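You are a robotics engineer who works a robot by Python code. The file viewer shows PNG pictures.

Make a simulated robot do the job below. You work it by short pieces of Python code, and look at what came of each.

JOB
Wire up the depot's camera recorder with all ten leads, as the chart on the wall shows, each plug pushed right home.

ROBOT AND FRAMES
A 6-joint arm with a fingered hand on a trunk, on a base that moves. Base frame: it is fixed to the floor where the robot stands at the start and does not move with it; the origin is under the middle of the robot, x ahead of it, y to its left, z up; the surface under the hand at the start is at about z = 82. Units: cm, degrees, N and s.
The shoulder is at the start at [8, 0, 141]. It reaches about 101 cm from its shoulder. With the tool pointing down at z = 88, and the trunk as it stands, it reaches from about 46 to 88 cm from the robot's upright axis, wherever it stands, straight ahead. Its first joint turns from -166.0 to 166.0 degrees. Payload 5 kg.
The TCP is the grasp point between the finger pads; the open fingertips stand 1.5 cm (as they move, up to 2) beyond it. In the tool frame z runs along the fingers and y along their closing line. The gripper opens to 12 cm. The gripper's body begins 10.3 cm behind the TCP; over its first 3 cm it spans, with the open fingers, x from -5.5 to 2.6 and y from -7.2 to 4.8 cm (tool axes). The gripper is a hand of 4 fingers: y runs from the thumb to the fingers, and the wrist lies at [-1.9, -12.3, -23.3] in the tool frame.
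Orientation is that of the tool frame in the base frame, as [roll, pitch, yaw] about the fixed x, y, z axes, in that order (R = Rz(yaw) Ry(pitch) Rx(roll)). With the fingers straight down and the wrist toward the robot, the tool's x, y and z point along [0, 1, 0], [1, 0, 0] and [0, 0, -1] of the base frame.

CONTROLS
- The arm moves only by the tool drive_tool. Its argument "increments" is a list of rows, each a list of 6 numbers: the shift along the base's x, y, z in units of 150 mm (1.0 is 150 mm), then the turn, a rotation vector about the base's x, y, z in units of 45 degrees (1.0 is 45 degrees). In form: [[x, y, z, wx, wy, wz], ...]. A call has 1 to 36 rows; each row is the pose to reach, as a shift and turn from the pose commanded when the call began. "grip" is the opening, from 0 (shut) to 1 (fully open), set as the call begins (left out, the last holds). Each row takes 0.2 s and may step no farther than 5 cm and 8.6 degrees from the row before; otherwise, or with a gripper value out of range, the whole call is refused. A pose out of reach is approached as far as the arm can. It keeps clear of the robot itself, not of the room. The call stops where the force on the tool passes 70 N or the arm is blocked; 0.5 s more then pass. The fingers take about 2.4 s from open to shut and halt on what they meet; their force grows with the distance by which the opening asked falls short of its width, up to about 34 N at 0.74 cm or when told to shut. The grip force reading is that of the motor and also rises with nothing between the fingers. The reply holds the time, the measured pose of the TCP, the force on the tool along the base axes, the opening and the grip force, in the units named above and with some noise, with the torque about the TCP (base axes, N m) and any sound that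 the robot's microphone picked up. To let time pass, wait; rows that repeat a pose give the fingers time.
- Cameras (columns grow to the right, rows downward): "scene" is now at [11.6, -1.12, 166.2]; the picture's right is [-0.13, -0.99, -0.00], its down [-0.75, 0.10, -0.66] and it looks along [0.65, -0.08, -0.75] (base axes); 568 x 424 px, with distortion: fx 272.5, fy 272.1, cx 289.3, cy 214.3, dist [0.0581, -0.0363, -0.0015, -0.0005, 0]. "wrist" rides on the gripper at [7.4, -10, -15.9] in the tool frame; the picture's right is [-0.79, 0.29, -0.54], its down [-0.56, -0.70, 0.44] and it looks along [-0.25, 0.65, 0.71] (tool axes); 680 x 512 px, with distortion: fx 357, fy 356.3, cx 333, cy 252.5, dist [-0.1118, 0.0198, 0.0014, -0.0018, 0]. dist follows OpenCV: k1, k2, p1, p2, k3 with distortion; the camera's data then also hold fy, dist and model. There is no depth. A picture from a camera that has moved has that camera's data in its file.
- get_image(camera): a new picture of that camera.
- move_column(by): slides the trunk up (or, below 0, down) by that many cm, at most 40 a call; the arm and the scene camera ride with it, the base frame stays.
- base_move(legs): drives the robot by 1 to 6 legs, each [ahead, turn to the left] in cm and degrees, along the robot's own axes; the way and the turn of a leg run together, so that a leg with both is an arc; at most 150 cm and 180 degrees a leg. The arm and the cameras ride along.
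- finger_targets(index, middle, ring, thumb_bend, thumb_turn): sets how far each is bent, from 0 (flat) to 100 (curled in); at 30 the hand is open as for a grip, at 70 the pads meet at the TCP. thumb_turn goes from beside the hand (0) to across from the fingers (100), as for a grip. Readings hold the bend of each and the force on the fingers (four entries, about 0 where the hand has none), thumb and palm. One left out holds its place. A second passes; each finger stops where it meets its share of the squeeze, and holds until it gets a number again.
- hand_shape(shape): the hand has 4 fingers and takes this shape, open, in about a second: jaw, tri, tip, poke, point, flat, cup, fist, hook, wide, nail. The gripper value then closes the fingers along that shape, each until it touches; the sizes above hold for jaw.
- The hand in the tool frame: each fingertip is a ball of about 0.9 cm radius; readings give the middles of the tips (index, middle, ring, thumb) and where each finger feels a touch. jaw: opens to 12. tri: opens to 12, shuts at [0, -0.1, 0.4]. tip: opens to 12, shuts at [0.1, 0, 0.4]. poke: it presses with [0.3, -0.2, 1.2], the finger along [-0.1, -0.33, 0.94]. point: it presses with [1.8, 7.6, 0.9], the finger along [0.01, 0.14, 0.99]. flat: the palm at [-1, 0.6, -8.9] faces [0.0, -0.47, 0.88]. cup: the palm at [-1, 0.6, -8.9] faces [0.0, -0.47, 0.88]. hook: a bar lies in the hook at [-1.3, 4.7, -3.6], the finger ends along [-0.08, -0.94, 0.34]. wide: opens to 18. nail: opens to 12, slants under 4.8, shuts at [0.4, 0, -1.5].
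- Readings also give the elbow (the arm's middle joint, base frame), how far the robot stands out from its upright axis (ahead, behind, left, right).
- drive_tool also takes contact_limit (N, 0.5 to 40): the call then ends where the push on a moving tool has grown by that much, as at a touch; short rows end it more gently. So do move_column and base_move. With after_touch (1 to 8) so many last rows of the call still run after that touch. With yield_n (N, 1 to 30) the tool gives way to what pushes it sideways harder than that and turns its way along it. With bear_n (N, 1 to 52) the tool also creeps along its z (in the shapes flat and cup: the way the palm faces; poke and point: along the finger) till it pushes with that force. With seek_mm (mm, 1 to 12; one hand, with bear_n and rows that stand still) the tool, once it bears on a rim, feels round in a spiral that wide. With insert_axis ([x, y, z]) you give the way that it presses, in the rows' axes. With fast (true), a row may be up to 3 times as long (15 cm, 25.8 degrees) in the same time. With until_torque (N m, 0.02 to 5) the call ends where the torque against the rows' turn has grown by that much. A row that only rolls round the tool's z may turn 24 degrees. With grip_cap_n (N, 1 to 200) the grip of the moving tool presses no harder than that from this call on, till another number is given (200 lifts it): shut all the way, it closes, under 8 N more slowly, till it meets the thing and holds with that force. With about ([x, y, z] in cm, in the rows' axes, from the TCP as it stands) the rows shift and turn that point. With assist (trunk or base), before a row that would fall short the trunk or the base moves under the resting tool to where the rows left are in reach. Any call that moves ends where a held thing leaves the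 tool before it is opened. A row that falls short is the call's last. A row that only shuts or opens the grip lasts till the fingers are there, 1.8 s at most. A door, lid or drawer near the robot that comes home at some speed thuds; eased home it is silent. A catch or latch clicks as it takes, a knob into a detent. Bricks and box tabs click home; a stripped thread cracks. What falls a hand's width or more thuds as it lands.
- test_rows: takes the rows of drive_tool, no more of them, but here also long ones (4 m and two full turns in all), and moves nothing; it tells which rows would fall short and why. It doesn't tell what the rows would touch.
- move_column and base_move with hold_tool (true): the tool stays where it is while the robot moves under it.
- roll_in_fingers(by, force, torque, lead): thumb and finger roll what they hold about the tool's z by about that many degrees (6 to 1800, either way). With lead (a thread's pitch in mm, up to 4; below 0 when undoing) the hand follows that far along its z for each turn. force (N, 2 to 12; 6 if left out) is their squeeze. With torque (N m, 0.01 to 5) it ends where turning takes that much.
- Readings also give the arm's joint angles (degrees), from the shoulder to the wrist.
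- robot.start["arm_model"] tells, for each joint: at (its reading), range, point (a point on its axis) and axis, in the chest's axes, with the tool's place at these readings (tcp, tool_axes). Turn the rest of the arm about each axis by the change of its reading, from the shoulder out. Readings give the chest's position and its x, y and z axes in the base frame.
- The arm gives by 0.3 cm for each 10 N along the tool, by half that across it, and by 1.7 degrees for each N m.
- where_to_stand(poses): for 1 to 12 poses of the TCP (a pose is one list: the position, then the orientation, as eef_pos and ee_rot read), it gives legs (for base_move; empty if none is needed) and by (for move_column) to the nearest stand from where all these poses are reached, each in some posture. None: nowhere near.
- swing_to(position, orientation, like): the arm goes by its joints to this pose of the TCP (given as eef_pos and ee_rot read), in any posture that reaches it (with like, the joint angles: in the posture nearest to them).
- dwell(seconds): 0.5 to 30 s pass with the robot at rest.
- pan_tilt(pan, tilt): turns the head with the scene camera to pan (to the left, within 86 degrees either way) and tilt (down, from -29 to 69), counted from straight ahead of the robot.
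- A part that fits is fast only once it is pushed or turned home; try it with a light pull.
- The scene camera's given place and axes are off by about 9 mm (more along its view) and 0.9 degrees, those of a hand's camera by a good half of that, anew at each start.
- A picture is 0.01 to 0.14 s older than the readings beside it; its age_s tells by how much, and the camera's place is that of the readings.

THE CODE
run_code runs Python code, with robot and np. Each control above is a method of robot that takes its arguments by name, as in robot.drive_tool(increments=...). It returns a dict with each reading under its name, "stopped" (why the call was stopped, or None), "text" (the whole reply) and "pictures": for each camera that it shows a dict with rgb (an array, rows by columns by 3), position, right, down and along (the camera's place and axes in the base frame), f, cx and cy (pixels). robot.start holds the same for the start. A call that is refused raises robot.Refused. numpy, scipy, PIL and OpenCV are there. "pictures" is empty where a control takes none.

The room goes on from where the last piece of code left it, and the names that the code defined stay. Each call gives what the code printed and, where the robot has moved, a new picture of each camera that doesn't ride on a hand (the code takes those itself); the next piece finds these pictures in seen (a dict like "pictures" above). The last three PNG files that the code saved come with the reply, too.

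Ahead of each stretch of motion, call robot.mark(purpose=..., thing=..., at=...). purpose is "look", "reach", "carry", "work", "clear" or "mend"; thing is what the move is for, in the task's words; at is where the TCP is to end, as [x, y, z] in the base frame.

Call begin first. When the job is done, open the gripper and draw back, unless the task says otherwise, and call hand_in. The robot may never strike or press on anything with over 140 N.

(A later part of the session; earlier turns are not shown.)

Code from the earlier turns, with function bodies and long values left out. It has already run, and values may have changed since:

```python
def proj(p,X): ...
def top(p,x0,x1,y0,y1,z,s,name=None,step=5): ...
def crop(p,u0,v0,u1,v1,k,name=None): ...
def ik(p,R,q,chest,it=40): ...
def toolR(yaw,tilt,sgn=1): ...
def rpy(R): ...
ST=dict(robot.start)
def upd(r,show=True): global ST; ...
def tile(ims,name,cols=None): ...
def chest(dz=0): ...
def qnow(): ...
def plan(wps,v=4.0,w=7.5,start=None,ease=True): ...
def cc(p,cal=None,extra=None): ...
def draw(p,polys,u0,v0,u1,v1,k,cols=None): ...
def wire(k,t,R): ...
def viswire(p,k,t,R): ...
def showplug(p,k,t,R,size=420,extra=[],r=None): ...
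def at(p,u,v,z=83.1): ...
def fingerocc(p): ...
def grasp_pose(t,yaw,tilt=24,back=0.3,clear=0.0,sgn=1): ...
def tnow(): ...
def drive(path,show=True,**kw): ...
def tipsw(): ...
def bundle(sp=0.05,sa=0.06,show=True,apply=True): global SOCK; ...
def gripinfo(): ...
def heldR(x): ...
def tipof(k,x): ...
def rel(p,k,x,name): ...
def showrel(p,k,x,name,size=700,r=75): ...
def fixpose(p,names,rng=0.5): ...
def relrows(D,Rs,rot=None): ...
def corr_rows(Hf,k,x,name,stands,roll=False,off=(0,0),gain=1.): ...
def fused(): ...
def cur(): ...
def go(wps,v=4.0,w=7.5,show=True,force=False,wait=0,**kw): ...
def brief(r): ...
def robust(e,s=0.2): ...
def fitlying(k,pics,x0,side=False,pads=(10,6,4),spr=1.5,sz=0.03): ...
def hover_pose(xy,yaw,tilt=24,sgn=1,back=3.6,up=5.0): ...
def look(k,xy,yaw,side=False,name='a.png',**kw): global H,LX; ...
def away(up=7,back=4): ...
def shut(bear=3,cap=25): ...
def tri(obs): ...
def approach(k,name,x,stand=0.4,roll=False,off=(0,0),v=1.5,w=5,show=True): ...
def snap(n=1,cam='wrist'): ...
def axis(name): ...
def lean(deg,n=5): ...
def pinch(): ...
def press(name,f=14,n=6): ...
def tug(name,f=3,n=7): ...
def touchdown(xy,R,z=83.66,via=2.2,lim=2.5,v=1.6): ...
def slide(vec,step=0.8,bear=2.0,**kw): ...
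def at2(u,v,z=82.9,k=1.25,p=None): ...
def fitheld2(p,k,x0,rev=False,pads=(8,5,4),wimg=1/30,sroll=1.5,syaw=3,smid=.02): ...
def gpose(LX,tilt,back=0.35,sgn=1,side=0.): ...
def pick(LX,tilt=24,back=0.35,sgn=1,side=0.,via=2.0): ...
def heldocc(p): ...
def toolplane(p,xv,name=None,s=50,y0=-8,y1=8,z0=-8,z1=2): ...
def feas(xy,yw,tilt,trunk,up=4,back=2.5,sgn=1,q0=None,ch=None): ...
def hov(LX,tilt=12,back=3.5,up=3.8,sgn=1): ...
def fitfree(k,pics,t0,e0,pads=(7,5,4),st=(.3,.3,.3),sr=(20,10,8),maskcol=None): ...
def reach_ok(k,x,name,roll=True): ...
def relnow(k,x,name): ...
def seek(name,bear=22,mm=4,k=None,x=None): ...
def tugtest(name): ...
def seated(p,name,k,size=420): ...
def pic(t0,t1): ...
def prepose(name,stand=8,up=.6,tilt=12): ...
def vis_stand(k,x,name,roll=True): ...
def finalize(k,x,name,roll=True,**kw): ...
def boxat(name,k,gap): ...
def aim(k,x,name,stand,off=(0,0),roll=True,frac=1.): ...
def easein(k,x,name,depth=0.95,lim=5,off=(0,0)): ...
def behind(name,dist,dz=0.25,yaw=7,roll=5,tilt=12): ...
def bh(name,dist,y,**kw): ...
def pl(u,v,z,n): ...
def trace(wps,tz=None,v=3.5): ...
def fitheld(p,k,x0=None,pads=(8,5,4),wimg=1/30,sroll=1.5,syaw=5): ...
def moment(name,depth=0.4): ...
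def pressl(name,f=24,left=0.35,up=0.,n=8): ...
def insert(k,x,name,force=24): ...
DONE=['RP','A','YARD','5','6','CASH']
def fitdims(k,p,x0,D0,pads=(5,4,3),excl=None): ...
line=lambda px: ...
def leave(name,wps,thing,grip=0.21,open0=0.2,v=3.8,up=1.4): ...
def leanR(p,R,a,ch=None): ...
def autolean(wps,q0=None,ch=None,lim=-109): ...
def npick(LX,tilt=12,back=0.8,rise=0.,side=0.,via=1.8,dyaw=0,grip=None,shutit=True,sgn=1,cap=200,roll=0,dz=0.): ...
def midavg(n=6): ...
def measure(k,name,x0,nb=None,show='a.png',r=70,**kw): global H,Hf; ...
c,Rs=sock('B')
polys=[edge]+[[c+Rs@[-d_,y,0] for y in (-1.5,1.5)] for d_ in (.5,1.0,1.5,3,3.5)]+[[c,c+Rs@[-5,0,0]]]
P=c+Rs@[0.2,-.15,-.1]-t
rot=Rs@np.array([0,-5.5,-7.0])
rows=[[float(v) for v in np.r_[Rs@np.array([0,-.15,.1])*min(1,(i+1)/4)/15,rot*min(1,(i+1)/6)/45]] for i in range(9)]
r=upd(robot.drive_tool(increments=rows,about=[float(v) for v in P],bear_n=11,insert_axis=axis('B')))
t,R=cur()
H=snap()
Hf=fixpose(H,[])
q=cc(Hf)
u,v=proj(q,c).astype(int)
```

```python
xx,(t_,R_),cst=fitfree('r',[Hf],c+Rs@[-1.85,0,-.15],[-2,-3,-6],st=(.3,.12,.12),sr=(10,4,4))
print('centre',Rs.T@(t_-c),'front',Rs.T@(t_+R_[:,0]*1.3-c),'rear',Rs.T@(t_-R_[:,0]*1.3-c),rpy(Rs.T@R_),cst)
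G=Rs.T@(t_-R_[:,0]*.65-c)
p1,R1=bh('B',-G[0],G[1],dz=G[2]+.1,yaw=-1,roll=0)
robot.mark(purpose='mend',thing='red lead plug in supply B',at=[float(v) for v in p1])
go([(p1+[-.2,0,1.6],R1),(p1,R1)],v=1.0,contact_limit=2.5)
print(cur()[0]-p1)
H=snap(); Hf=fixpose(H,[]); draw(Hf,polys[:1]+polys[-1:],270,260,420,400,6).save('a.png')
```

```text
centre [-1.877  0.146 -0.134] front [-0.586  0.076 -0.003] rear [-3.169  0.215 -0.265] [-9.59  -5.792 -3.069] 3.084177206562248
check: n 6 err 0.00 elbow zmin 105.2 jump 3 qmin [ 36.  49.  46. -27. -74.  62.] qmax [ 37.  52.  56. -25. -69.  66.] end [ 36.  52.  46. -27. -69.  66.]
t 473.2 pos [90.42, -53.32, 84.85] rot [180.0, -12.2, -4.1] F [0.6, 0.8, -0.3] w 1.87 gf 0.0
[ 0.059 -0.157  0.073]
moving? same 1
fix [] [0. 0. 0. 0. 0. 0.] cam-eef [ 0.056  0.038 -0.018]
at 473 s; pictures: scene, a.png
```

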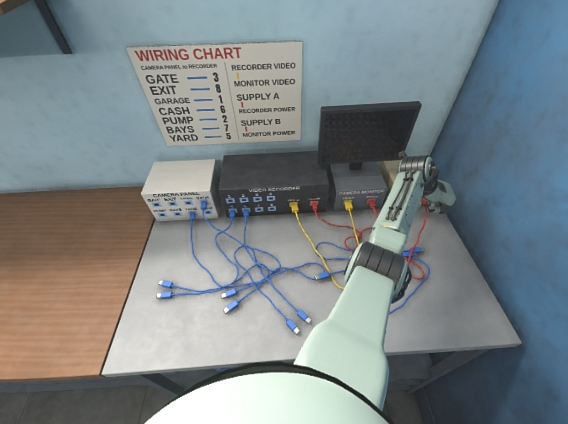

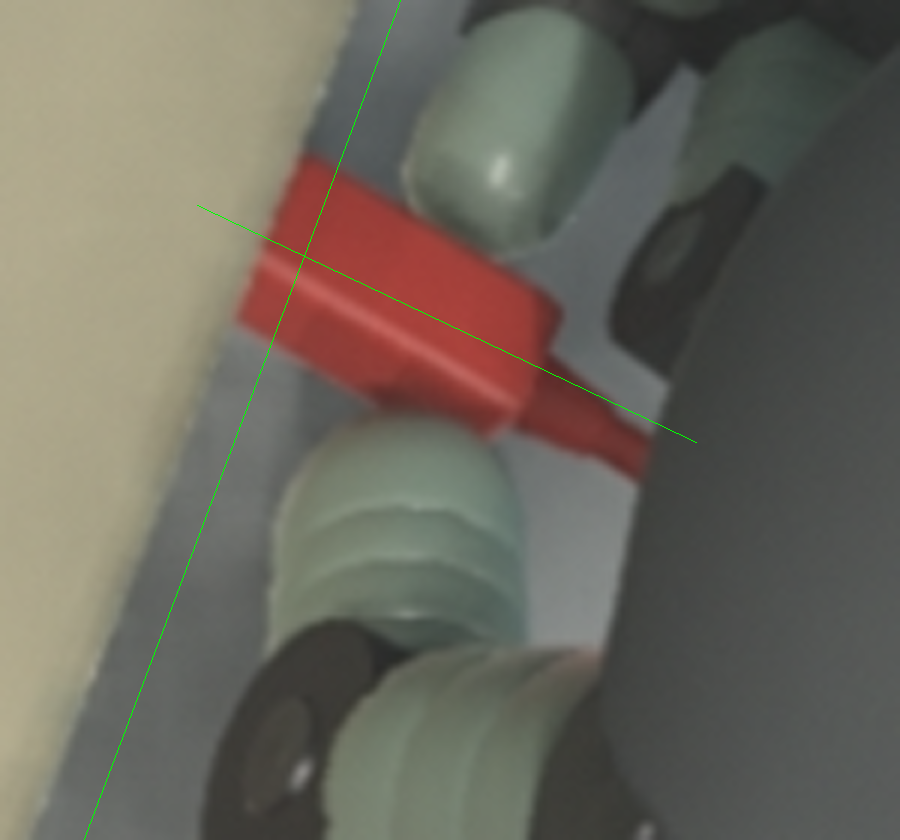

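```python
robot.mark(purpose='work',thing='red lead plug into supply B',at=[91.0,-53.35,85.0])
upd(robot.drive_tool(increments=[[0]*6]*4,grip=0,grip_cap_n=24))
print(moment('B',.2),ST['fingertips'][0],ST['fingertips'][3])
r=pressl('B',18,.1,.12,n=8); print(r.get('heard'))
H=snap(); Hf=fixpose(H,[]); draw(Hf,polys[:1]+polys[-1:],270,260,420,400,6).save('a.png')
```

```text
t 474.9 pos [90.21, -53.36, 84.78] rot [-179.9, -12.0, -4.7] F [-2.1, -3.4, -0.9] w 0.78 gf 24.4 | mean force [-1.02, -2.0, -0.07] | touch [[1.0, 0.76, -1.47], None, None, [0.38, -0.62, -1.82]]
(array([-1.893, -3.519, -0.9  ]), array([ 0.001, -0.001, -0.037])) [0.81, 1.19, -1.55] [0.3, -1.24, -1.81]
t 476.8 pos [91.13, -53.46, 84.87] rot [-179.8, -12.1, -4.7] F [-14.1, -1.7, -1.5] w 0.74 gf 24.2 | mean force [-13.99, -1.7, -0.86] | touch [[0.51, 0.71, -1.55], None, None, [0.21, -0.58, -1.83]] | heard snap
F,M (array([-13.973,  -2.539,  -1.5  ]), array([-0.024, -0.061, -0.035])) [0.54, 1.22, -1.56] [0.21, -1.33, -1.82]
snap
moving? same 2
fix [] [0. 0. 0. 0. 0. 0.] cam-eef [-0.014 -0.039 -0.122]
at 477 s; pictures: scene, a.png
```

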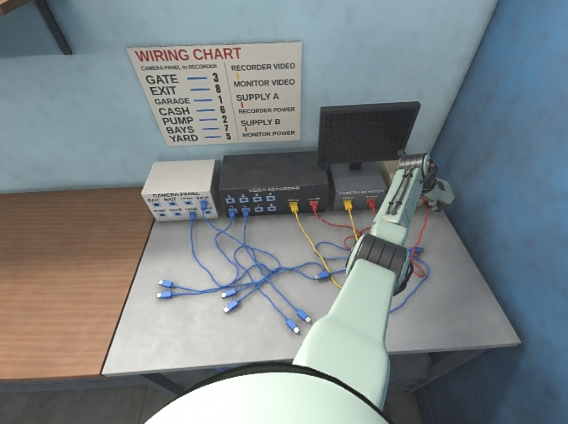

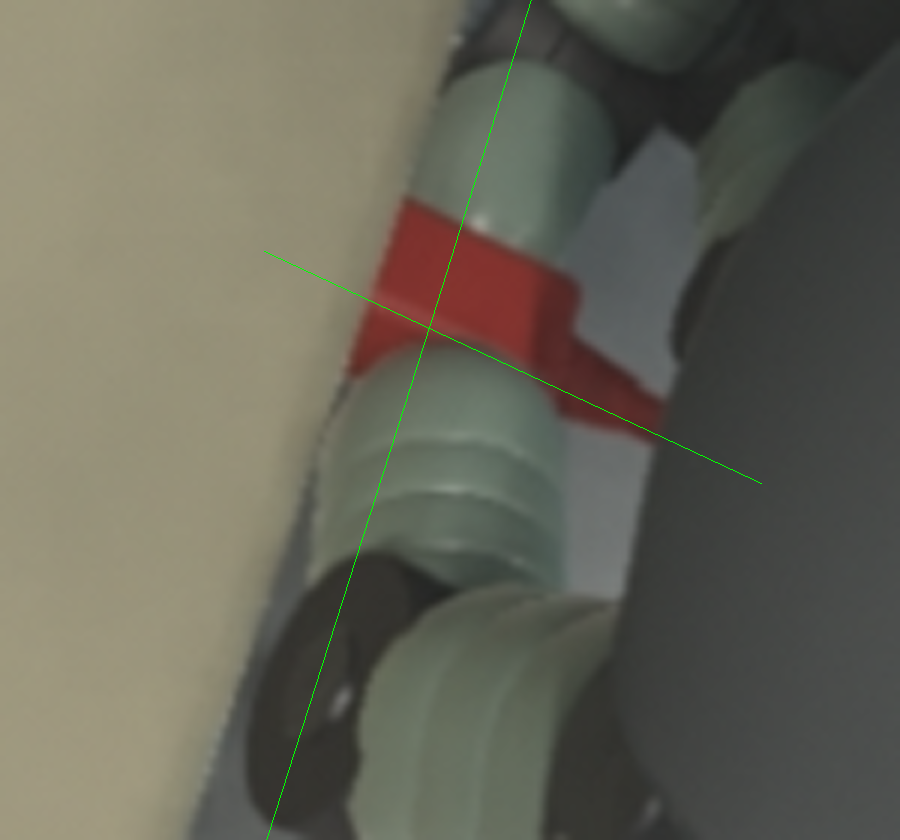

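```python
robot.mark(purpose='work',thing='red lead plug in supply B (light pull)',at=[90.8,-53.45,84.9])
ok=tugtest('B'); print(ok)
if ok: DONE.append('B')
S=snap(6,'scene'); top(cc(S),48,98,-60,36,82.6,15,'b.png')
H=snap(); crop(H,0,0,680,512,1.6,'a.png')
```

```text
t 479.1 pos [90.8, -53.09, 84.95] rot [-179.8, -11.9, -4.4] F [3.2, -2.3, -0.9] w 0.69 gf 24.1 | mean force [2.34, -2.64, -1.5] | touch [[0.63, 0.56, -1.54], None, None, [0.46, -0.71, -1.67]]
tug: moved -0.36 force 3.3
True
at 479 s; pictures: scene, b.png, a.png
```

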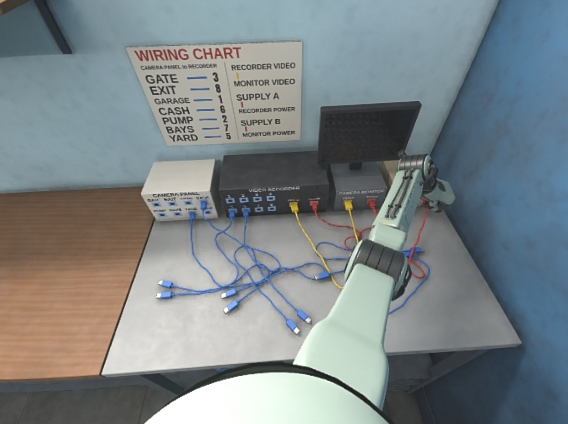

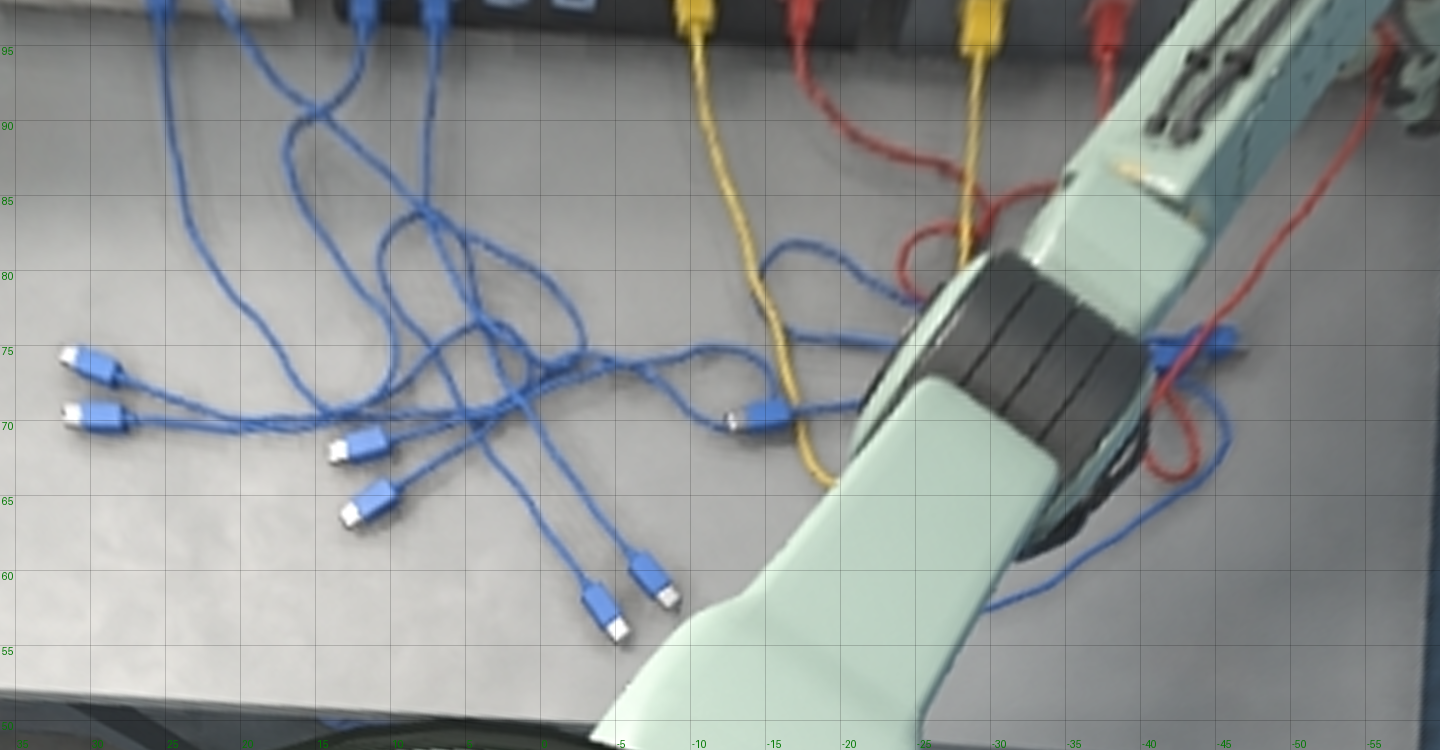

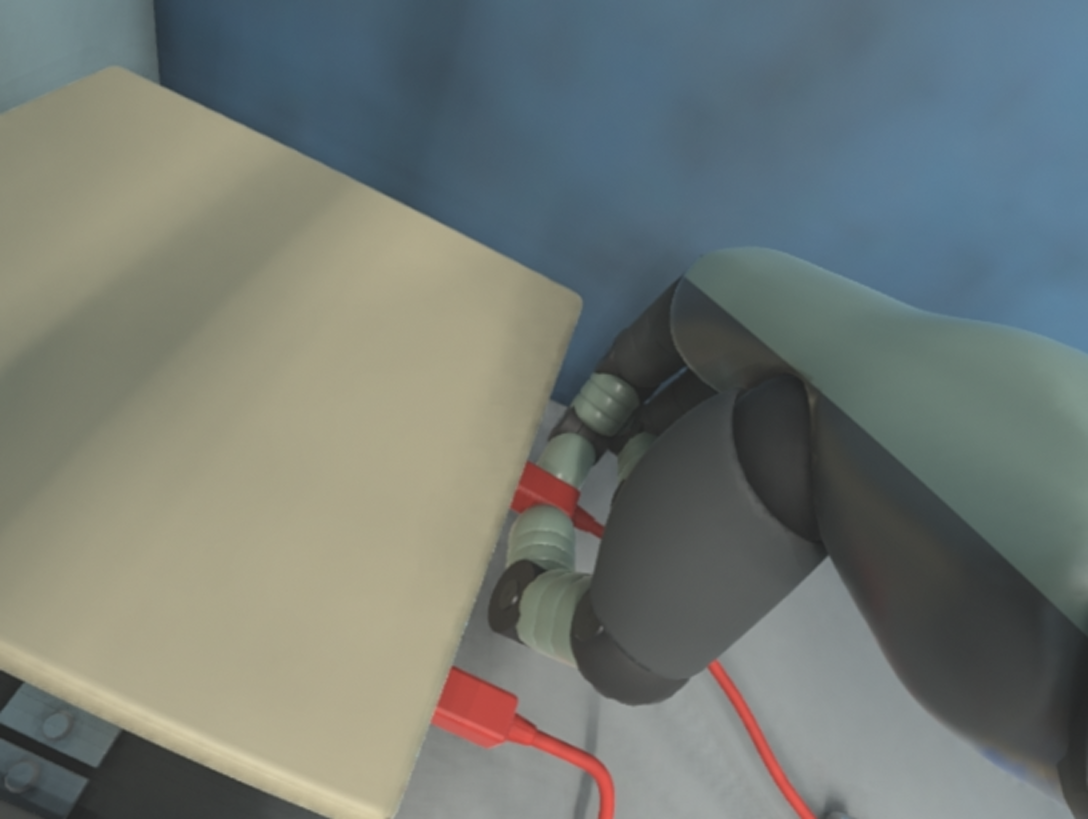

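```python
def iktrace(wps,tz,q0=None,start=None,show=True):
    ch=chest().copy(); ch[2]=tz; q=qnow() if q0 is None else q0; prev=start or cur()
    for p,R in wps:
        p=np.array(p,float); em=0
        for a,b in plan([(p,R)],6,12,start=prev): q,e,el,_=ik(a,b,q,ch); em=max(em,e)
        q,e,el,_=ik(p,R,q,ch,100); prev=(p,R)
        if show: print(tz,p.round(1),q.round(0),'%.2f'%e,'elbow',el.round(0))
    return q
for tz in (136,141,146):
    iktrace([([68,-42,92],toolR(0,12)),([71,-34,86],toolR(90,12)),([71,-32,81.4],toolR(90,12)),([58,-35,92],toolR(70,12)),([57,-44,81.5],toolR(70,12)),([56,-22,81.4],toolR(95,12)),([60,-28,81.4],toolR(70,12))],tz)
    iktrace([([68,-42,92],toolR(0,12)),([73,-40,86],toolR(-70,12)),([75,-44,81.4],toolR(-73,12)),([75,-44,81.4],toolR(-85,12))],tz)
```

```text
136 [ 68. -42.  92.] [ 42.  14. 112. -19. -92.  45.] 0.00 elbow [ 39. -10.  98.]
136 [ 71. -34.  86.] [ 54.  20.  93.  36. -95. -41.] 0.00 elbow [ 39. -14.  99.]
136 [ 71.  -32.   81.4] [ 52.  16.  90.  35. -90. -43.] 0.00 elbow [ 38. -12.  98.]
136 [ 58. -35.  92.] [  68.   10.  118.   35. -105.  -27.] 0.00 elbow [ 33. -10.  97.]
136 [ 57.  -44.   81.5] [ 73.  15.  92.  36. -90. -43.] 0.00 elbow [ 33. -14.  98.]
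136 [ 56.  -22.   81.4] [  63.   -5.  116.   39. -102.  -52.] 0.00 elbow [29. -0. 95.]
136 [ 60.  -28.   81.4] [ 60.  -4. 115.  31. -87. -31.] 0.00 elbow [30. -1. 95.]
136 [ 68. -42.  92.] [ 42.  14. 112. -19. -92.  45.] 0.00 elbow [ 39. -10.  98.]
136 [ 73. -40.  86.] [  29.   35.   67.  -39. -115.  122.] 0.28 elbow [ 52. -13. 105.]
136 [ 75.  -44.   81.4] [  31.   45.   41.  -35. -103.  133.] 0.00 elbow [ 56. -16. 110.]
136 [ 75.  -44.   81.4] [ 32.  58.  16. -30. -97. 150.] 1.51 elbow [ 60. -20. 118.]
141 [ 68. -42.  92.] [ 42.  11. 107. -19. -84.  47.] 0.00 elbow [ 38.  -8. 102.]
141 [ 71. -34.  86.] [ 54.  18.  87.  36. -89. -45.] 0.00 elbow [ 39. -13. 104.]
141 [ 71.  -32.   81.4] [ 52.  15.  83.  36. -83. -48.] 0.00 elbow [ 38. -12. 103.]
141 [ 58. -35.  92.] [ 68.   6. 113.  34. -98. -32.] 0.00 elbow [ 32.  -8. 101.]
141 [ 57.  -44.   81.5] [ 73.  14.  84.  36. -84. -48.] 0.00 elbow [ 33. -13. 103.]
141 [ 56.  -22.   81.4] [ 63.  -6. 109.  39. -96. -57.] 0.00 elbow [ 29.   0. 100.]
141 [ 60.  -28.   81.4] [ 60.  -5. 107.  32. -80. -36.] 0.00 elbow [ 29.  -1. 100.]
141 [ 68. -42.  92.] [ 42.  11. 107. -19. -84.  47.] 0.00 elbow [ 38.  -8. 102.]
141 [ 73. -40.  86.] [  29.   35.   59.  -37. -109.  128.] 0.00 elbow [ 52. -13. 110.]
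141 [ 75.  -44.   81.4] [ 31.  52.  19. -34. -90. 142.] 0.01 elbow [ 59. -18. 119.]
141 [ 75.  -44.   81.4] [ 32.  66.  16. -29. -83. 157.] 9.22 elbow [ 61. -20. 124.]
146 [ 68. -42.  92.] [ 42.   9. 101. -20. -77.  50.] 0.00 elbow [ 37.  -7. 106.]
146 [ 71. -34.  86.] [ 54.  18.  79.  36. -83. -50.] 0.00 elbow [ 39. -13. 108.]
146 [ 71.  -32.   81.4] [ 52.  16.  74.  37. -76. -53.] 0.00 elbow [ 38. -12. 108.]
146 [ 58. -35.  92.] [ 68.   4. 107.  34. -91. -37.] 0.00 elbow [ 32.  -6. 106.]
146 [ 57.  -44.   81.5] [ 73.  15.  76.  37. -77. -53.] 0.00 elbow [ 33. -14. 108.]
146 [ 56.  -22.   81.4] [ 63.  -7. 101.  38. -89. -63.] 0.00 elbow [ 29.   1. 105.]
146 [ 60.  -28.   81.4] [ 60.  -5.  99.  33. -73. -40.] 0.00 elbow [ 29.  -0. 105.]
146 [ 68. -42.  92.] [ 42.   9. 101. -20. -77.  50.] 0.00 elbow [ 37.  -7. 106.]
146 [ 73. -40.  86.] [  29.   36.   48.  -35. -101.  133.] 0.00 elbow [ 53. -13. 115.]
146 [ 75.  -44.   81.4] [ 31.  62.  16. -35. -74. 152.] 12.49 elbow [ 60. -19. 127.]
146 [ 75.  -44.   81.4] [ 32.  56.  16. -29. -91. 153.] 31.33 elbow [ 62. -21. 134.]
at 479 s; pictures: none, as the robot has not moved
```

```python
t,R=cur()
leave('B',[(t+[-4,1.5,2.5],R)],'right-hand blue leads',grip=0.19,open0=0.19,v=2.5)
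upd(robot.move_column(by=7))
robot.mark(purpose='reach',thing='blue lead threaded through the yellow loop',at=[66,-39,94])
go([([66,-39,94],toolR(8,12))],v=3.5)
H=snap(); Hf=fixpose(H,[]); Hr=Hf; crop(H,0,0,680,512,2,'a.png'); top(cc(Hf),62,90,-54,-22,82.7,32,'b.png',step=2)
```

```text
t 480.6 pos [90.62, -53.17, 84.99] rot [-179.9, -12.0, -4.4] F [-0.3, 0.9, 0.5] w 2.47 gf 0.0 | mean force [1.06, -1.17, -0.35]
check: n 4 err 0.00 elbow zmin 102.7 jump 7 qmin [ 36.  45.  47. -27. -79.  60.] qmax [ 37.  52.  64. -25. -71.  65.] end [ 37.  45.  64. -25. -79.  60.]
t 481.8 pos [86.68, -51.44, 87.47] rot [-179.9, -12.1, -4.3] F [0.4, -0.2, -0.1] w 2.47 gf 0.1
t 483.1 pos [86.88, -51.66, 94.35] rot [-179.9, -12.0, -4.3] F [-0.5, 0.1, 0.6] w 2.47 gf 0.1
check: n 8 err 0.00 elbow zmin 97.3 jump 10 qmin [ 37.  11.  69. -24. -95.  36.] qmax [ 44.  42. 120. -14. -81.  58.] end [ 44.  11. 120. -14. -95.  36.]
t 485.3 pos [65.86, -38.7, 94.01] rot [180.0, -11.9, 8.1] F [-0.4, -0.4, -0.7] w 2.47 gf 0.1
moving? same 1
fix [] [0. 0. 0. 0. 0. 0.] cam-eef [ 0.003 -0.047 -0.054]
at 485 s; pictures: scene, a.png, b.png
```

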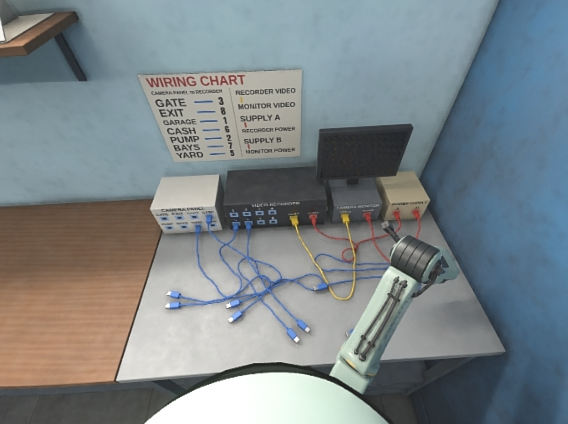

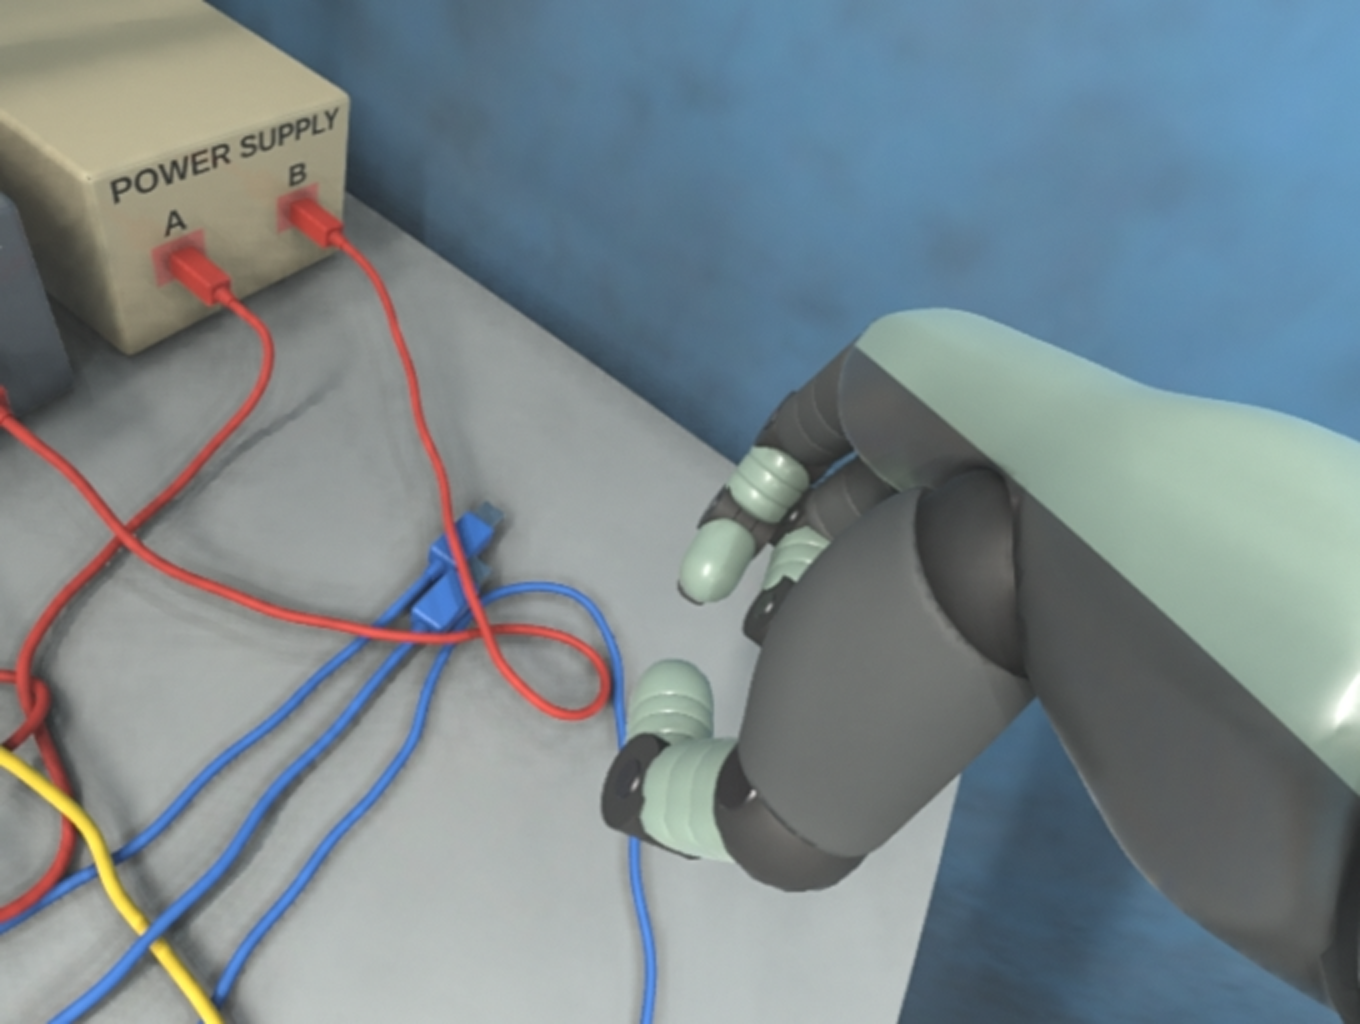

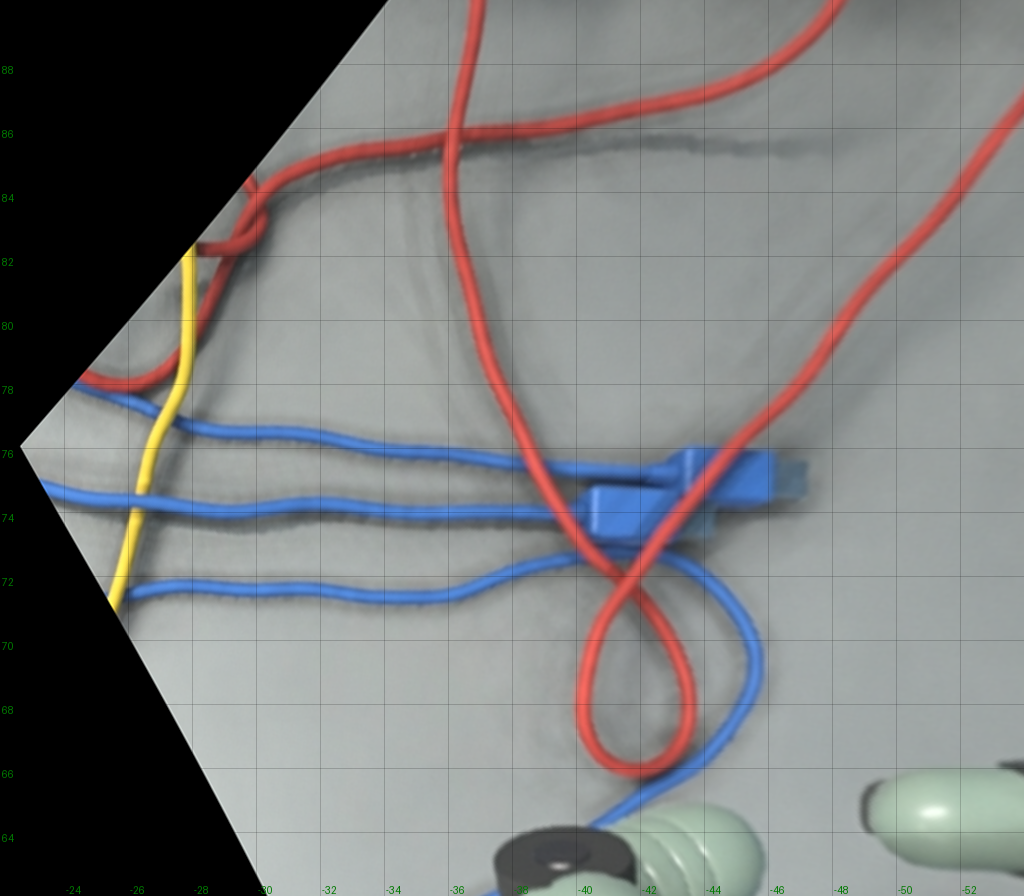

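```python
top(cc(Hr),68,80,-42,-24,82.32,50,'b.png',step=1)
L0=np.array([71.4,-33.3,88.]); gp,gR=gpose(L0,8,0)
robot.mark(purpose='reach',thing='cord of the blue lead woven through the yellow loop',at=[float(v) for v in gp])
go([(gp+[-1.5,-3.5,7],toolR(70,9)),(gp+[0,-2.6,3.5],gR)],v=3,grip=0.09)
H=snap(); Hf=fixpose(H,[]); tile([crop(H,0,0,680,512,1.25),top(cc(Hf),66,79,-36,-23,82.32,49,step=1)],'a.png'); print(ST['fingertips'])
```

```text
check: n 12 err 0.00 elbow zmin 98.4 jump 7 qmin [ 45.  11.  92. -11. -94. -42.] qmax [ 54.  20. 120.  33. -90.  33.] end [ 54.  20.  92.  33. -91. -42.]
t 488.3 pos [71.31, -36.26, 85.36] rot [179.9, -8.0, 88.0] F [1.1, 0.4, -0.4] w 0.98 gf 0.0
moving? same 2
fix [] [0. 0. 0. 0. 0. 0.] cam-eef [-0.112  0.12  -0.067]
[[0.5, 1.51, -1.42], [-1.13, -0.52, -5.51], [-3.35, -0.8, -6.51], [0.29, -1.62, -1.62]]
at 488 s; pictures: scene, b.png, a.png
```

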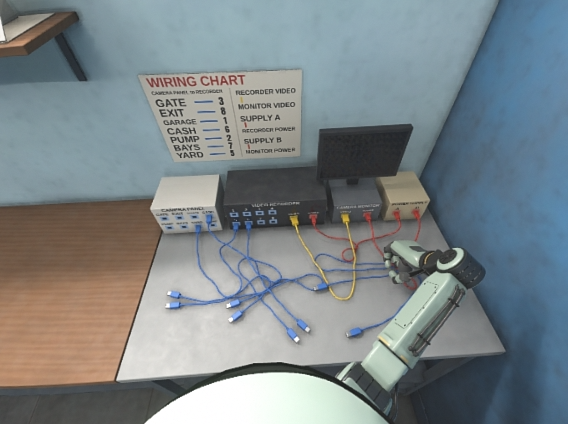

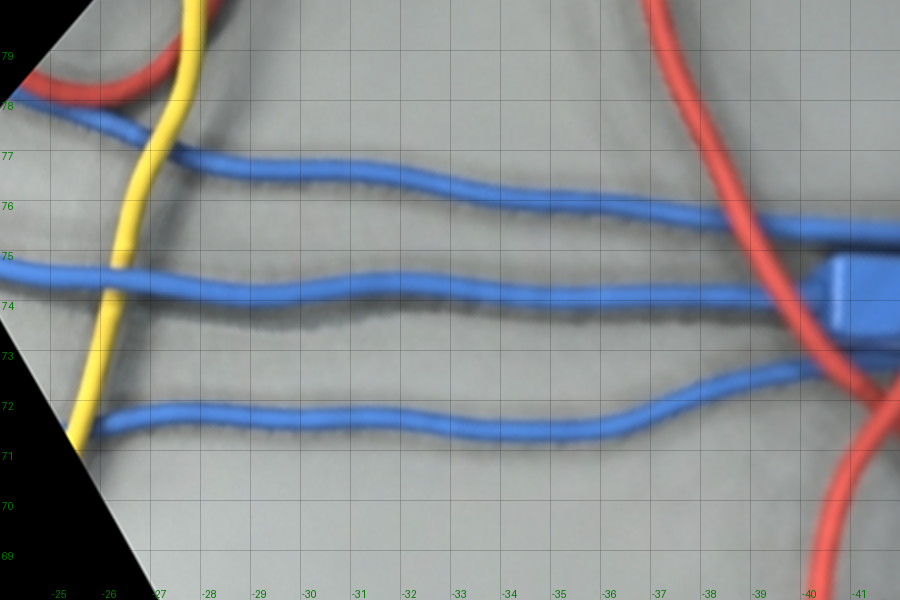

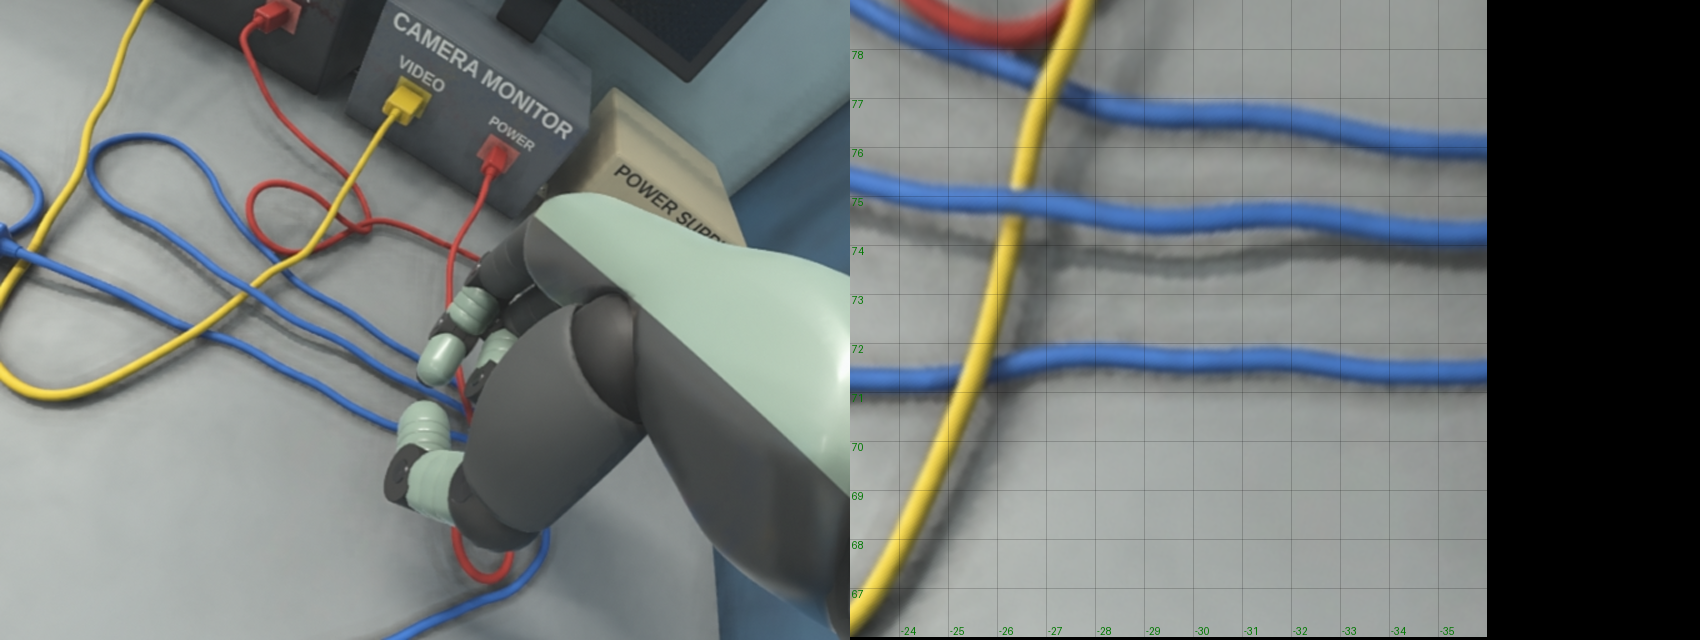

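```python
LX=np.array([71.45,-34.0,90.])
ok=npick(LX,8,back=0,roll=-2,via=1.6,cap=9,dz=-.05)
H=snap(); crop(H,200,200,480,460,4,'a.png')
```

```text
t 491.5 pos [71.59, -34.25, 81.41] rot [178.1, -7.9, 90.3] F [-1.4, -0.9, 0.5] w 1.03 gf 0.1 | touch [None, None, None, [-0.22, -0.88, -0.59]] | STOP stopped in row 8: the force on the tool changed by as much as was asked; the commanded pos
off [ 0.072 -0.047  0.06 ]
t 493.2 pos [71.69, -34.34, 81.37] rot [177.9, -7.7, 90.2] F [0.5, -1.5, 2.7] w 0.0 gf 9.0 | mean force [0.5, -0.51, 2.35] | touch [None, None, None, [-0.09, -0.26, -0.58]]
[0.75, 0.66, -1.32] [0.49, -0.91, -1.64]
plug centre expected in tool [ 0.488 -0.142 -1.241]
at 493 s; pictures: scene, a.png
```

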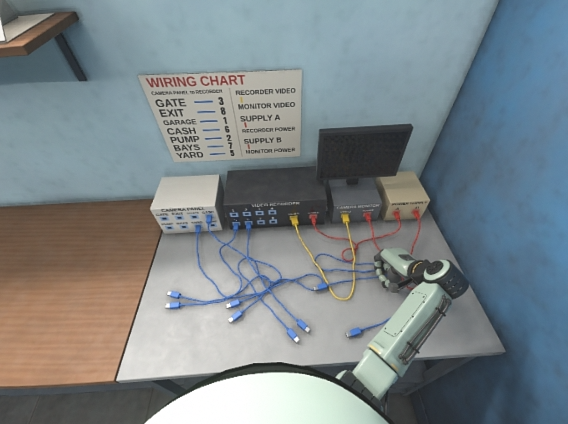

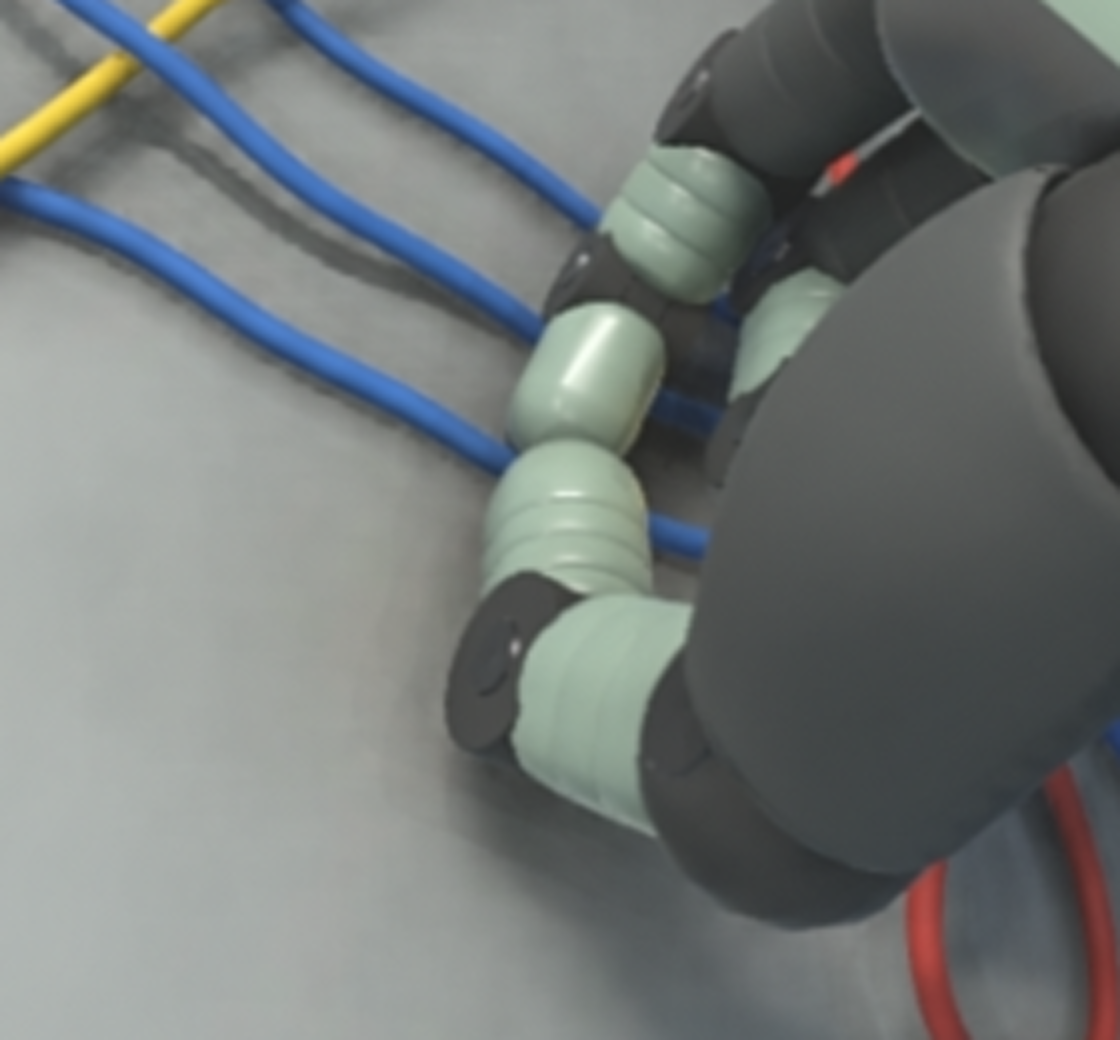

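```python
t,R=cur()
robot.mark(purpose='carry',thing='cord of the blue lead (draw its plug out under the yellow lead)',at=[float(v) for v in t+[-1,0,3]])
go([(t+[-.3,0,3],R)],v=.8)
H=snap(); crop(H,140,140,500,480,3,'a.png'); print(ST['fingertips'][0],ST['fingertips'][3])
```

```text
check: n 5 err 0.01 elbow zmin 98.1 jump 1 qmin [ 53.  17.  90.  35. -90. -46.] qmax [ 53.  17.  93.  35. -87. -44.] end [ 53.  17.  93.  35. -90. -44.]
t 494.6 pos [71.31, -34.15, 84.25] rot [178.1, -7.7, 90.3] F [0.7, 0.4, 0.2] w 0.0 gf 8.8
moving? same 1
[0.75, 0.66, -1.32] [0.49, -0.91, -1.64]
at 495 s; pictures: scene, a.png
```

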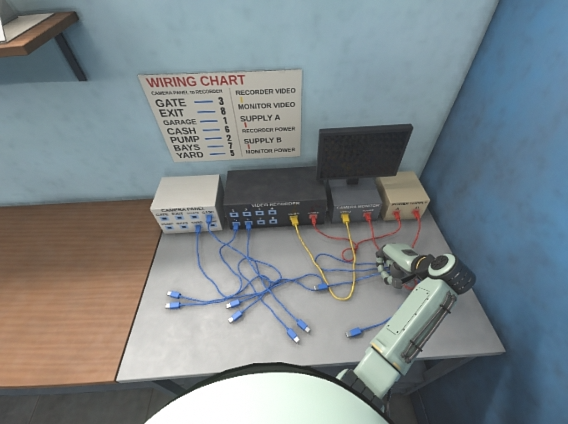

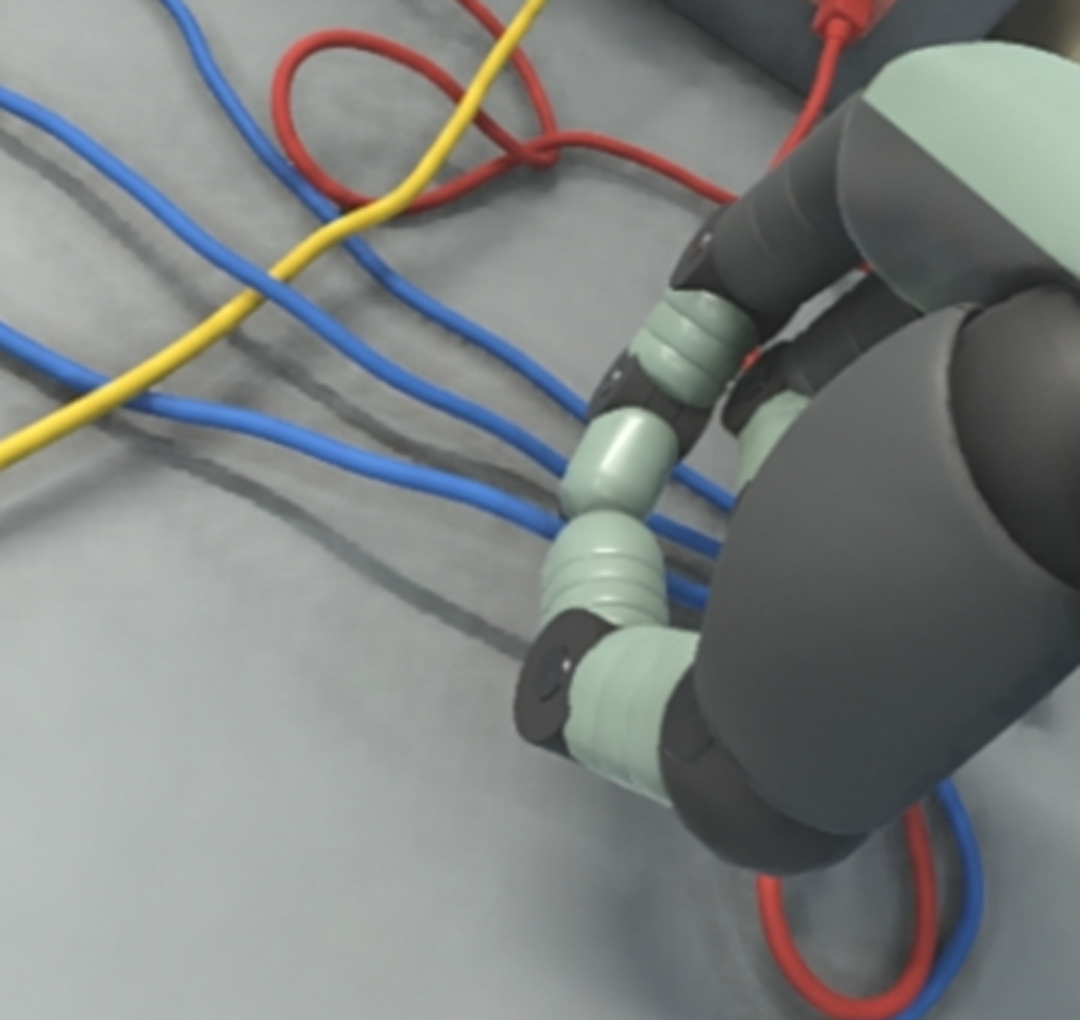

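```python
upd(robot.drive_tool(increments=[[0]*6]*3,grip=0,grip_cap_n=19))
print(ST['fingertips'][0],ST['fingertips'][3],ST.get('touch'),ST['finger forces'])
H=snap(); crop(H,240,240,440,420,5,'a.png')
```

```text
t 495.4 pos [71.41, -34.19, 84.38] rot [178.0, -7.9, 90.3] F [-0.2, 0.6, -0.6] w 0.0 gf 19.6 | mean force [0.02, 0.31, 0.01]
[0.44, 0.71, -1.46] [0.31, -0.93, -1.6] None [0.0, 0.1, 0.0, 0.0, 0.0, 0.0]
at 495 s; pictures: scene, a.png
```

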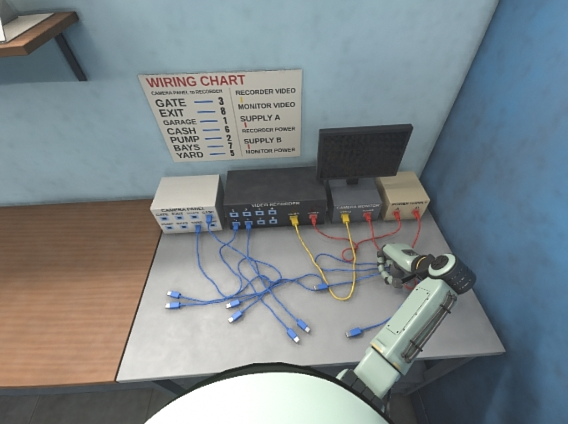

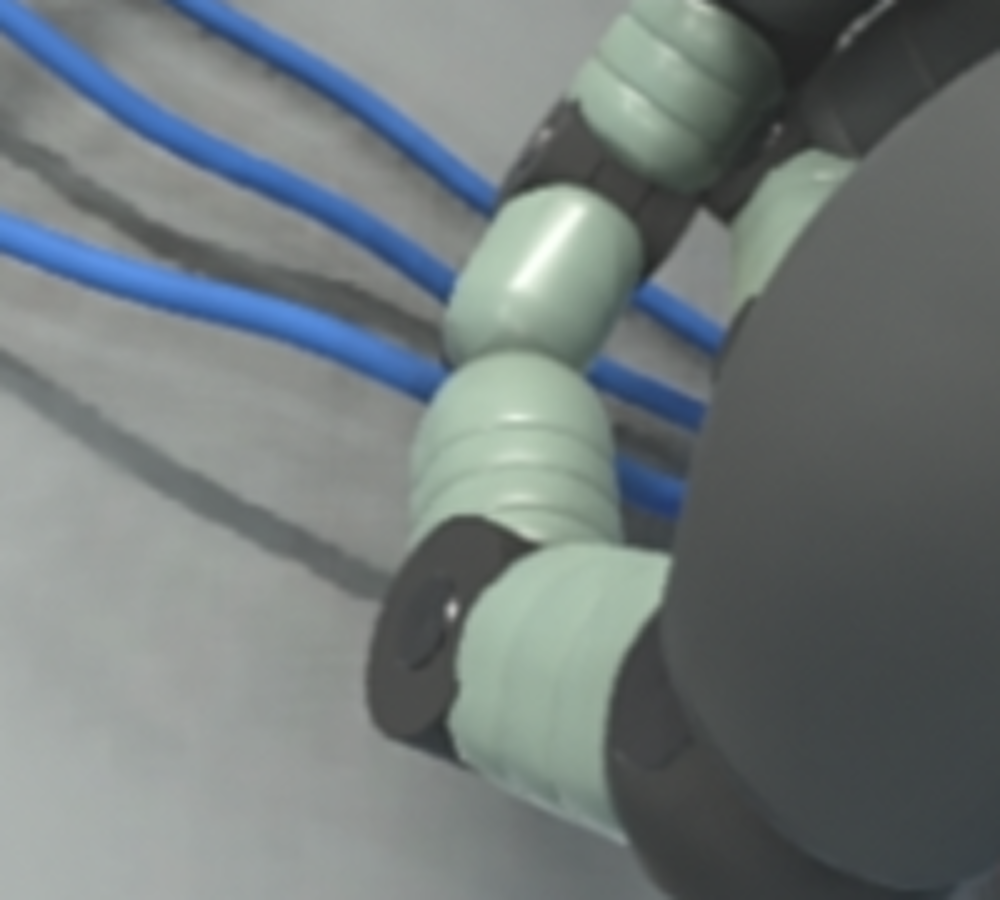

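```python
t,R=cur()
robot.mark(purpose='carry',thing='cord of the blue lead (draw its plug out under the yellow lead)',at=[61,-34,93])
w=autolean([(t+[-3,1.5,3],R),([61,-33,93],toolR(85,8))])
go(w,v=1.6)
H=snap(); crop(H,0,0,680,512,1.6,'a.png')
S=snap(4,'scene'); top(cc(S),48,98,-60,10,82.6,18,'b.png')
```

```text
[ 68.4 -32.7  87.4] lean 0 [ 55.  15. 103.  36. -97. -42.] 0.00 elbow [ 37. -12.  98.]
[ 61. -33.  93.] lean 0 [  62.   13.  116.   37. -109.  -36.] 0.00 elbow [ 35. -12.  97.]
check: n 10 err 0.01 elbow zmin 98.1 jump 3 qmin [  53.   13.   95.   35. -109.  -44.] qmax [ 62.  17. 116.  37. -91. -36.] end [  62.   13.  116.   37. -109.  -36.]
t 497.8 pos [61.11, -32.92, 93.05] rot [179.8, -8.0, 84.8] F [0.5, 0.4, -0.6] w 0.0 gf 19.1
moving? same 0
at 498 s; pictures: scene, a.png, b.png
```

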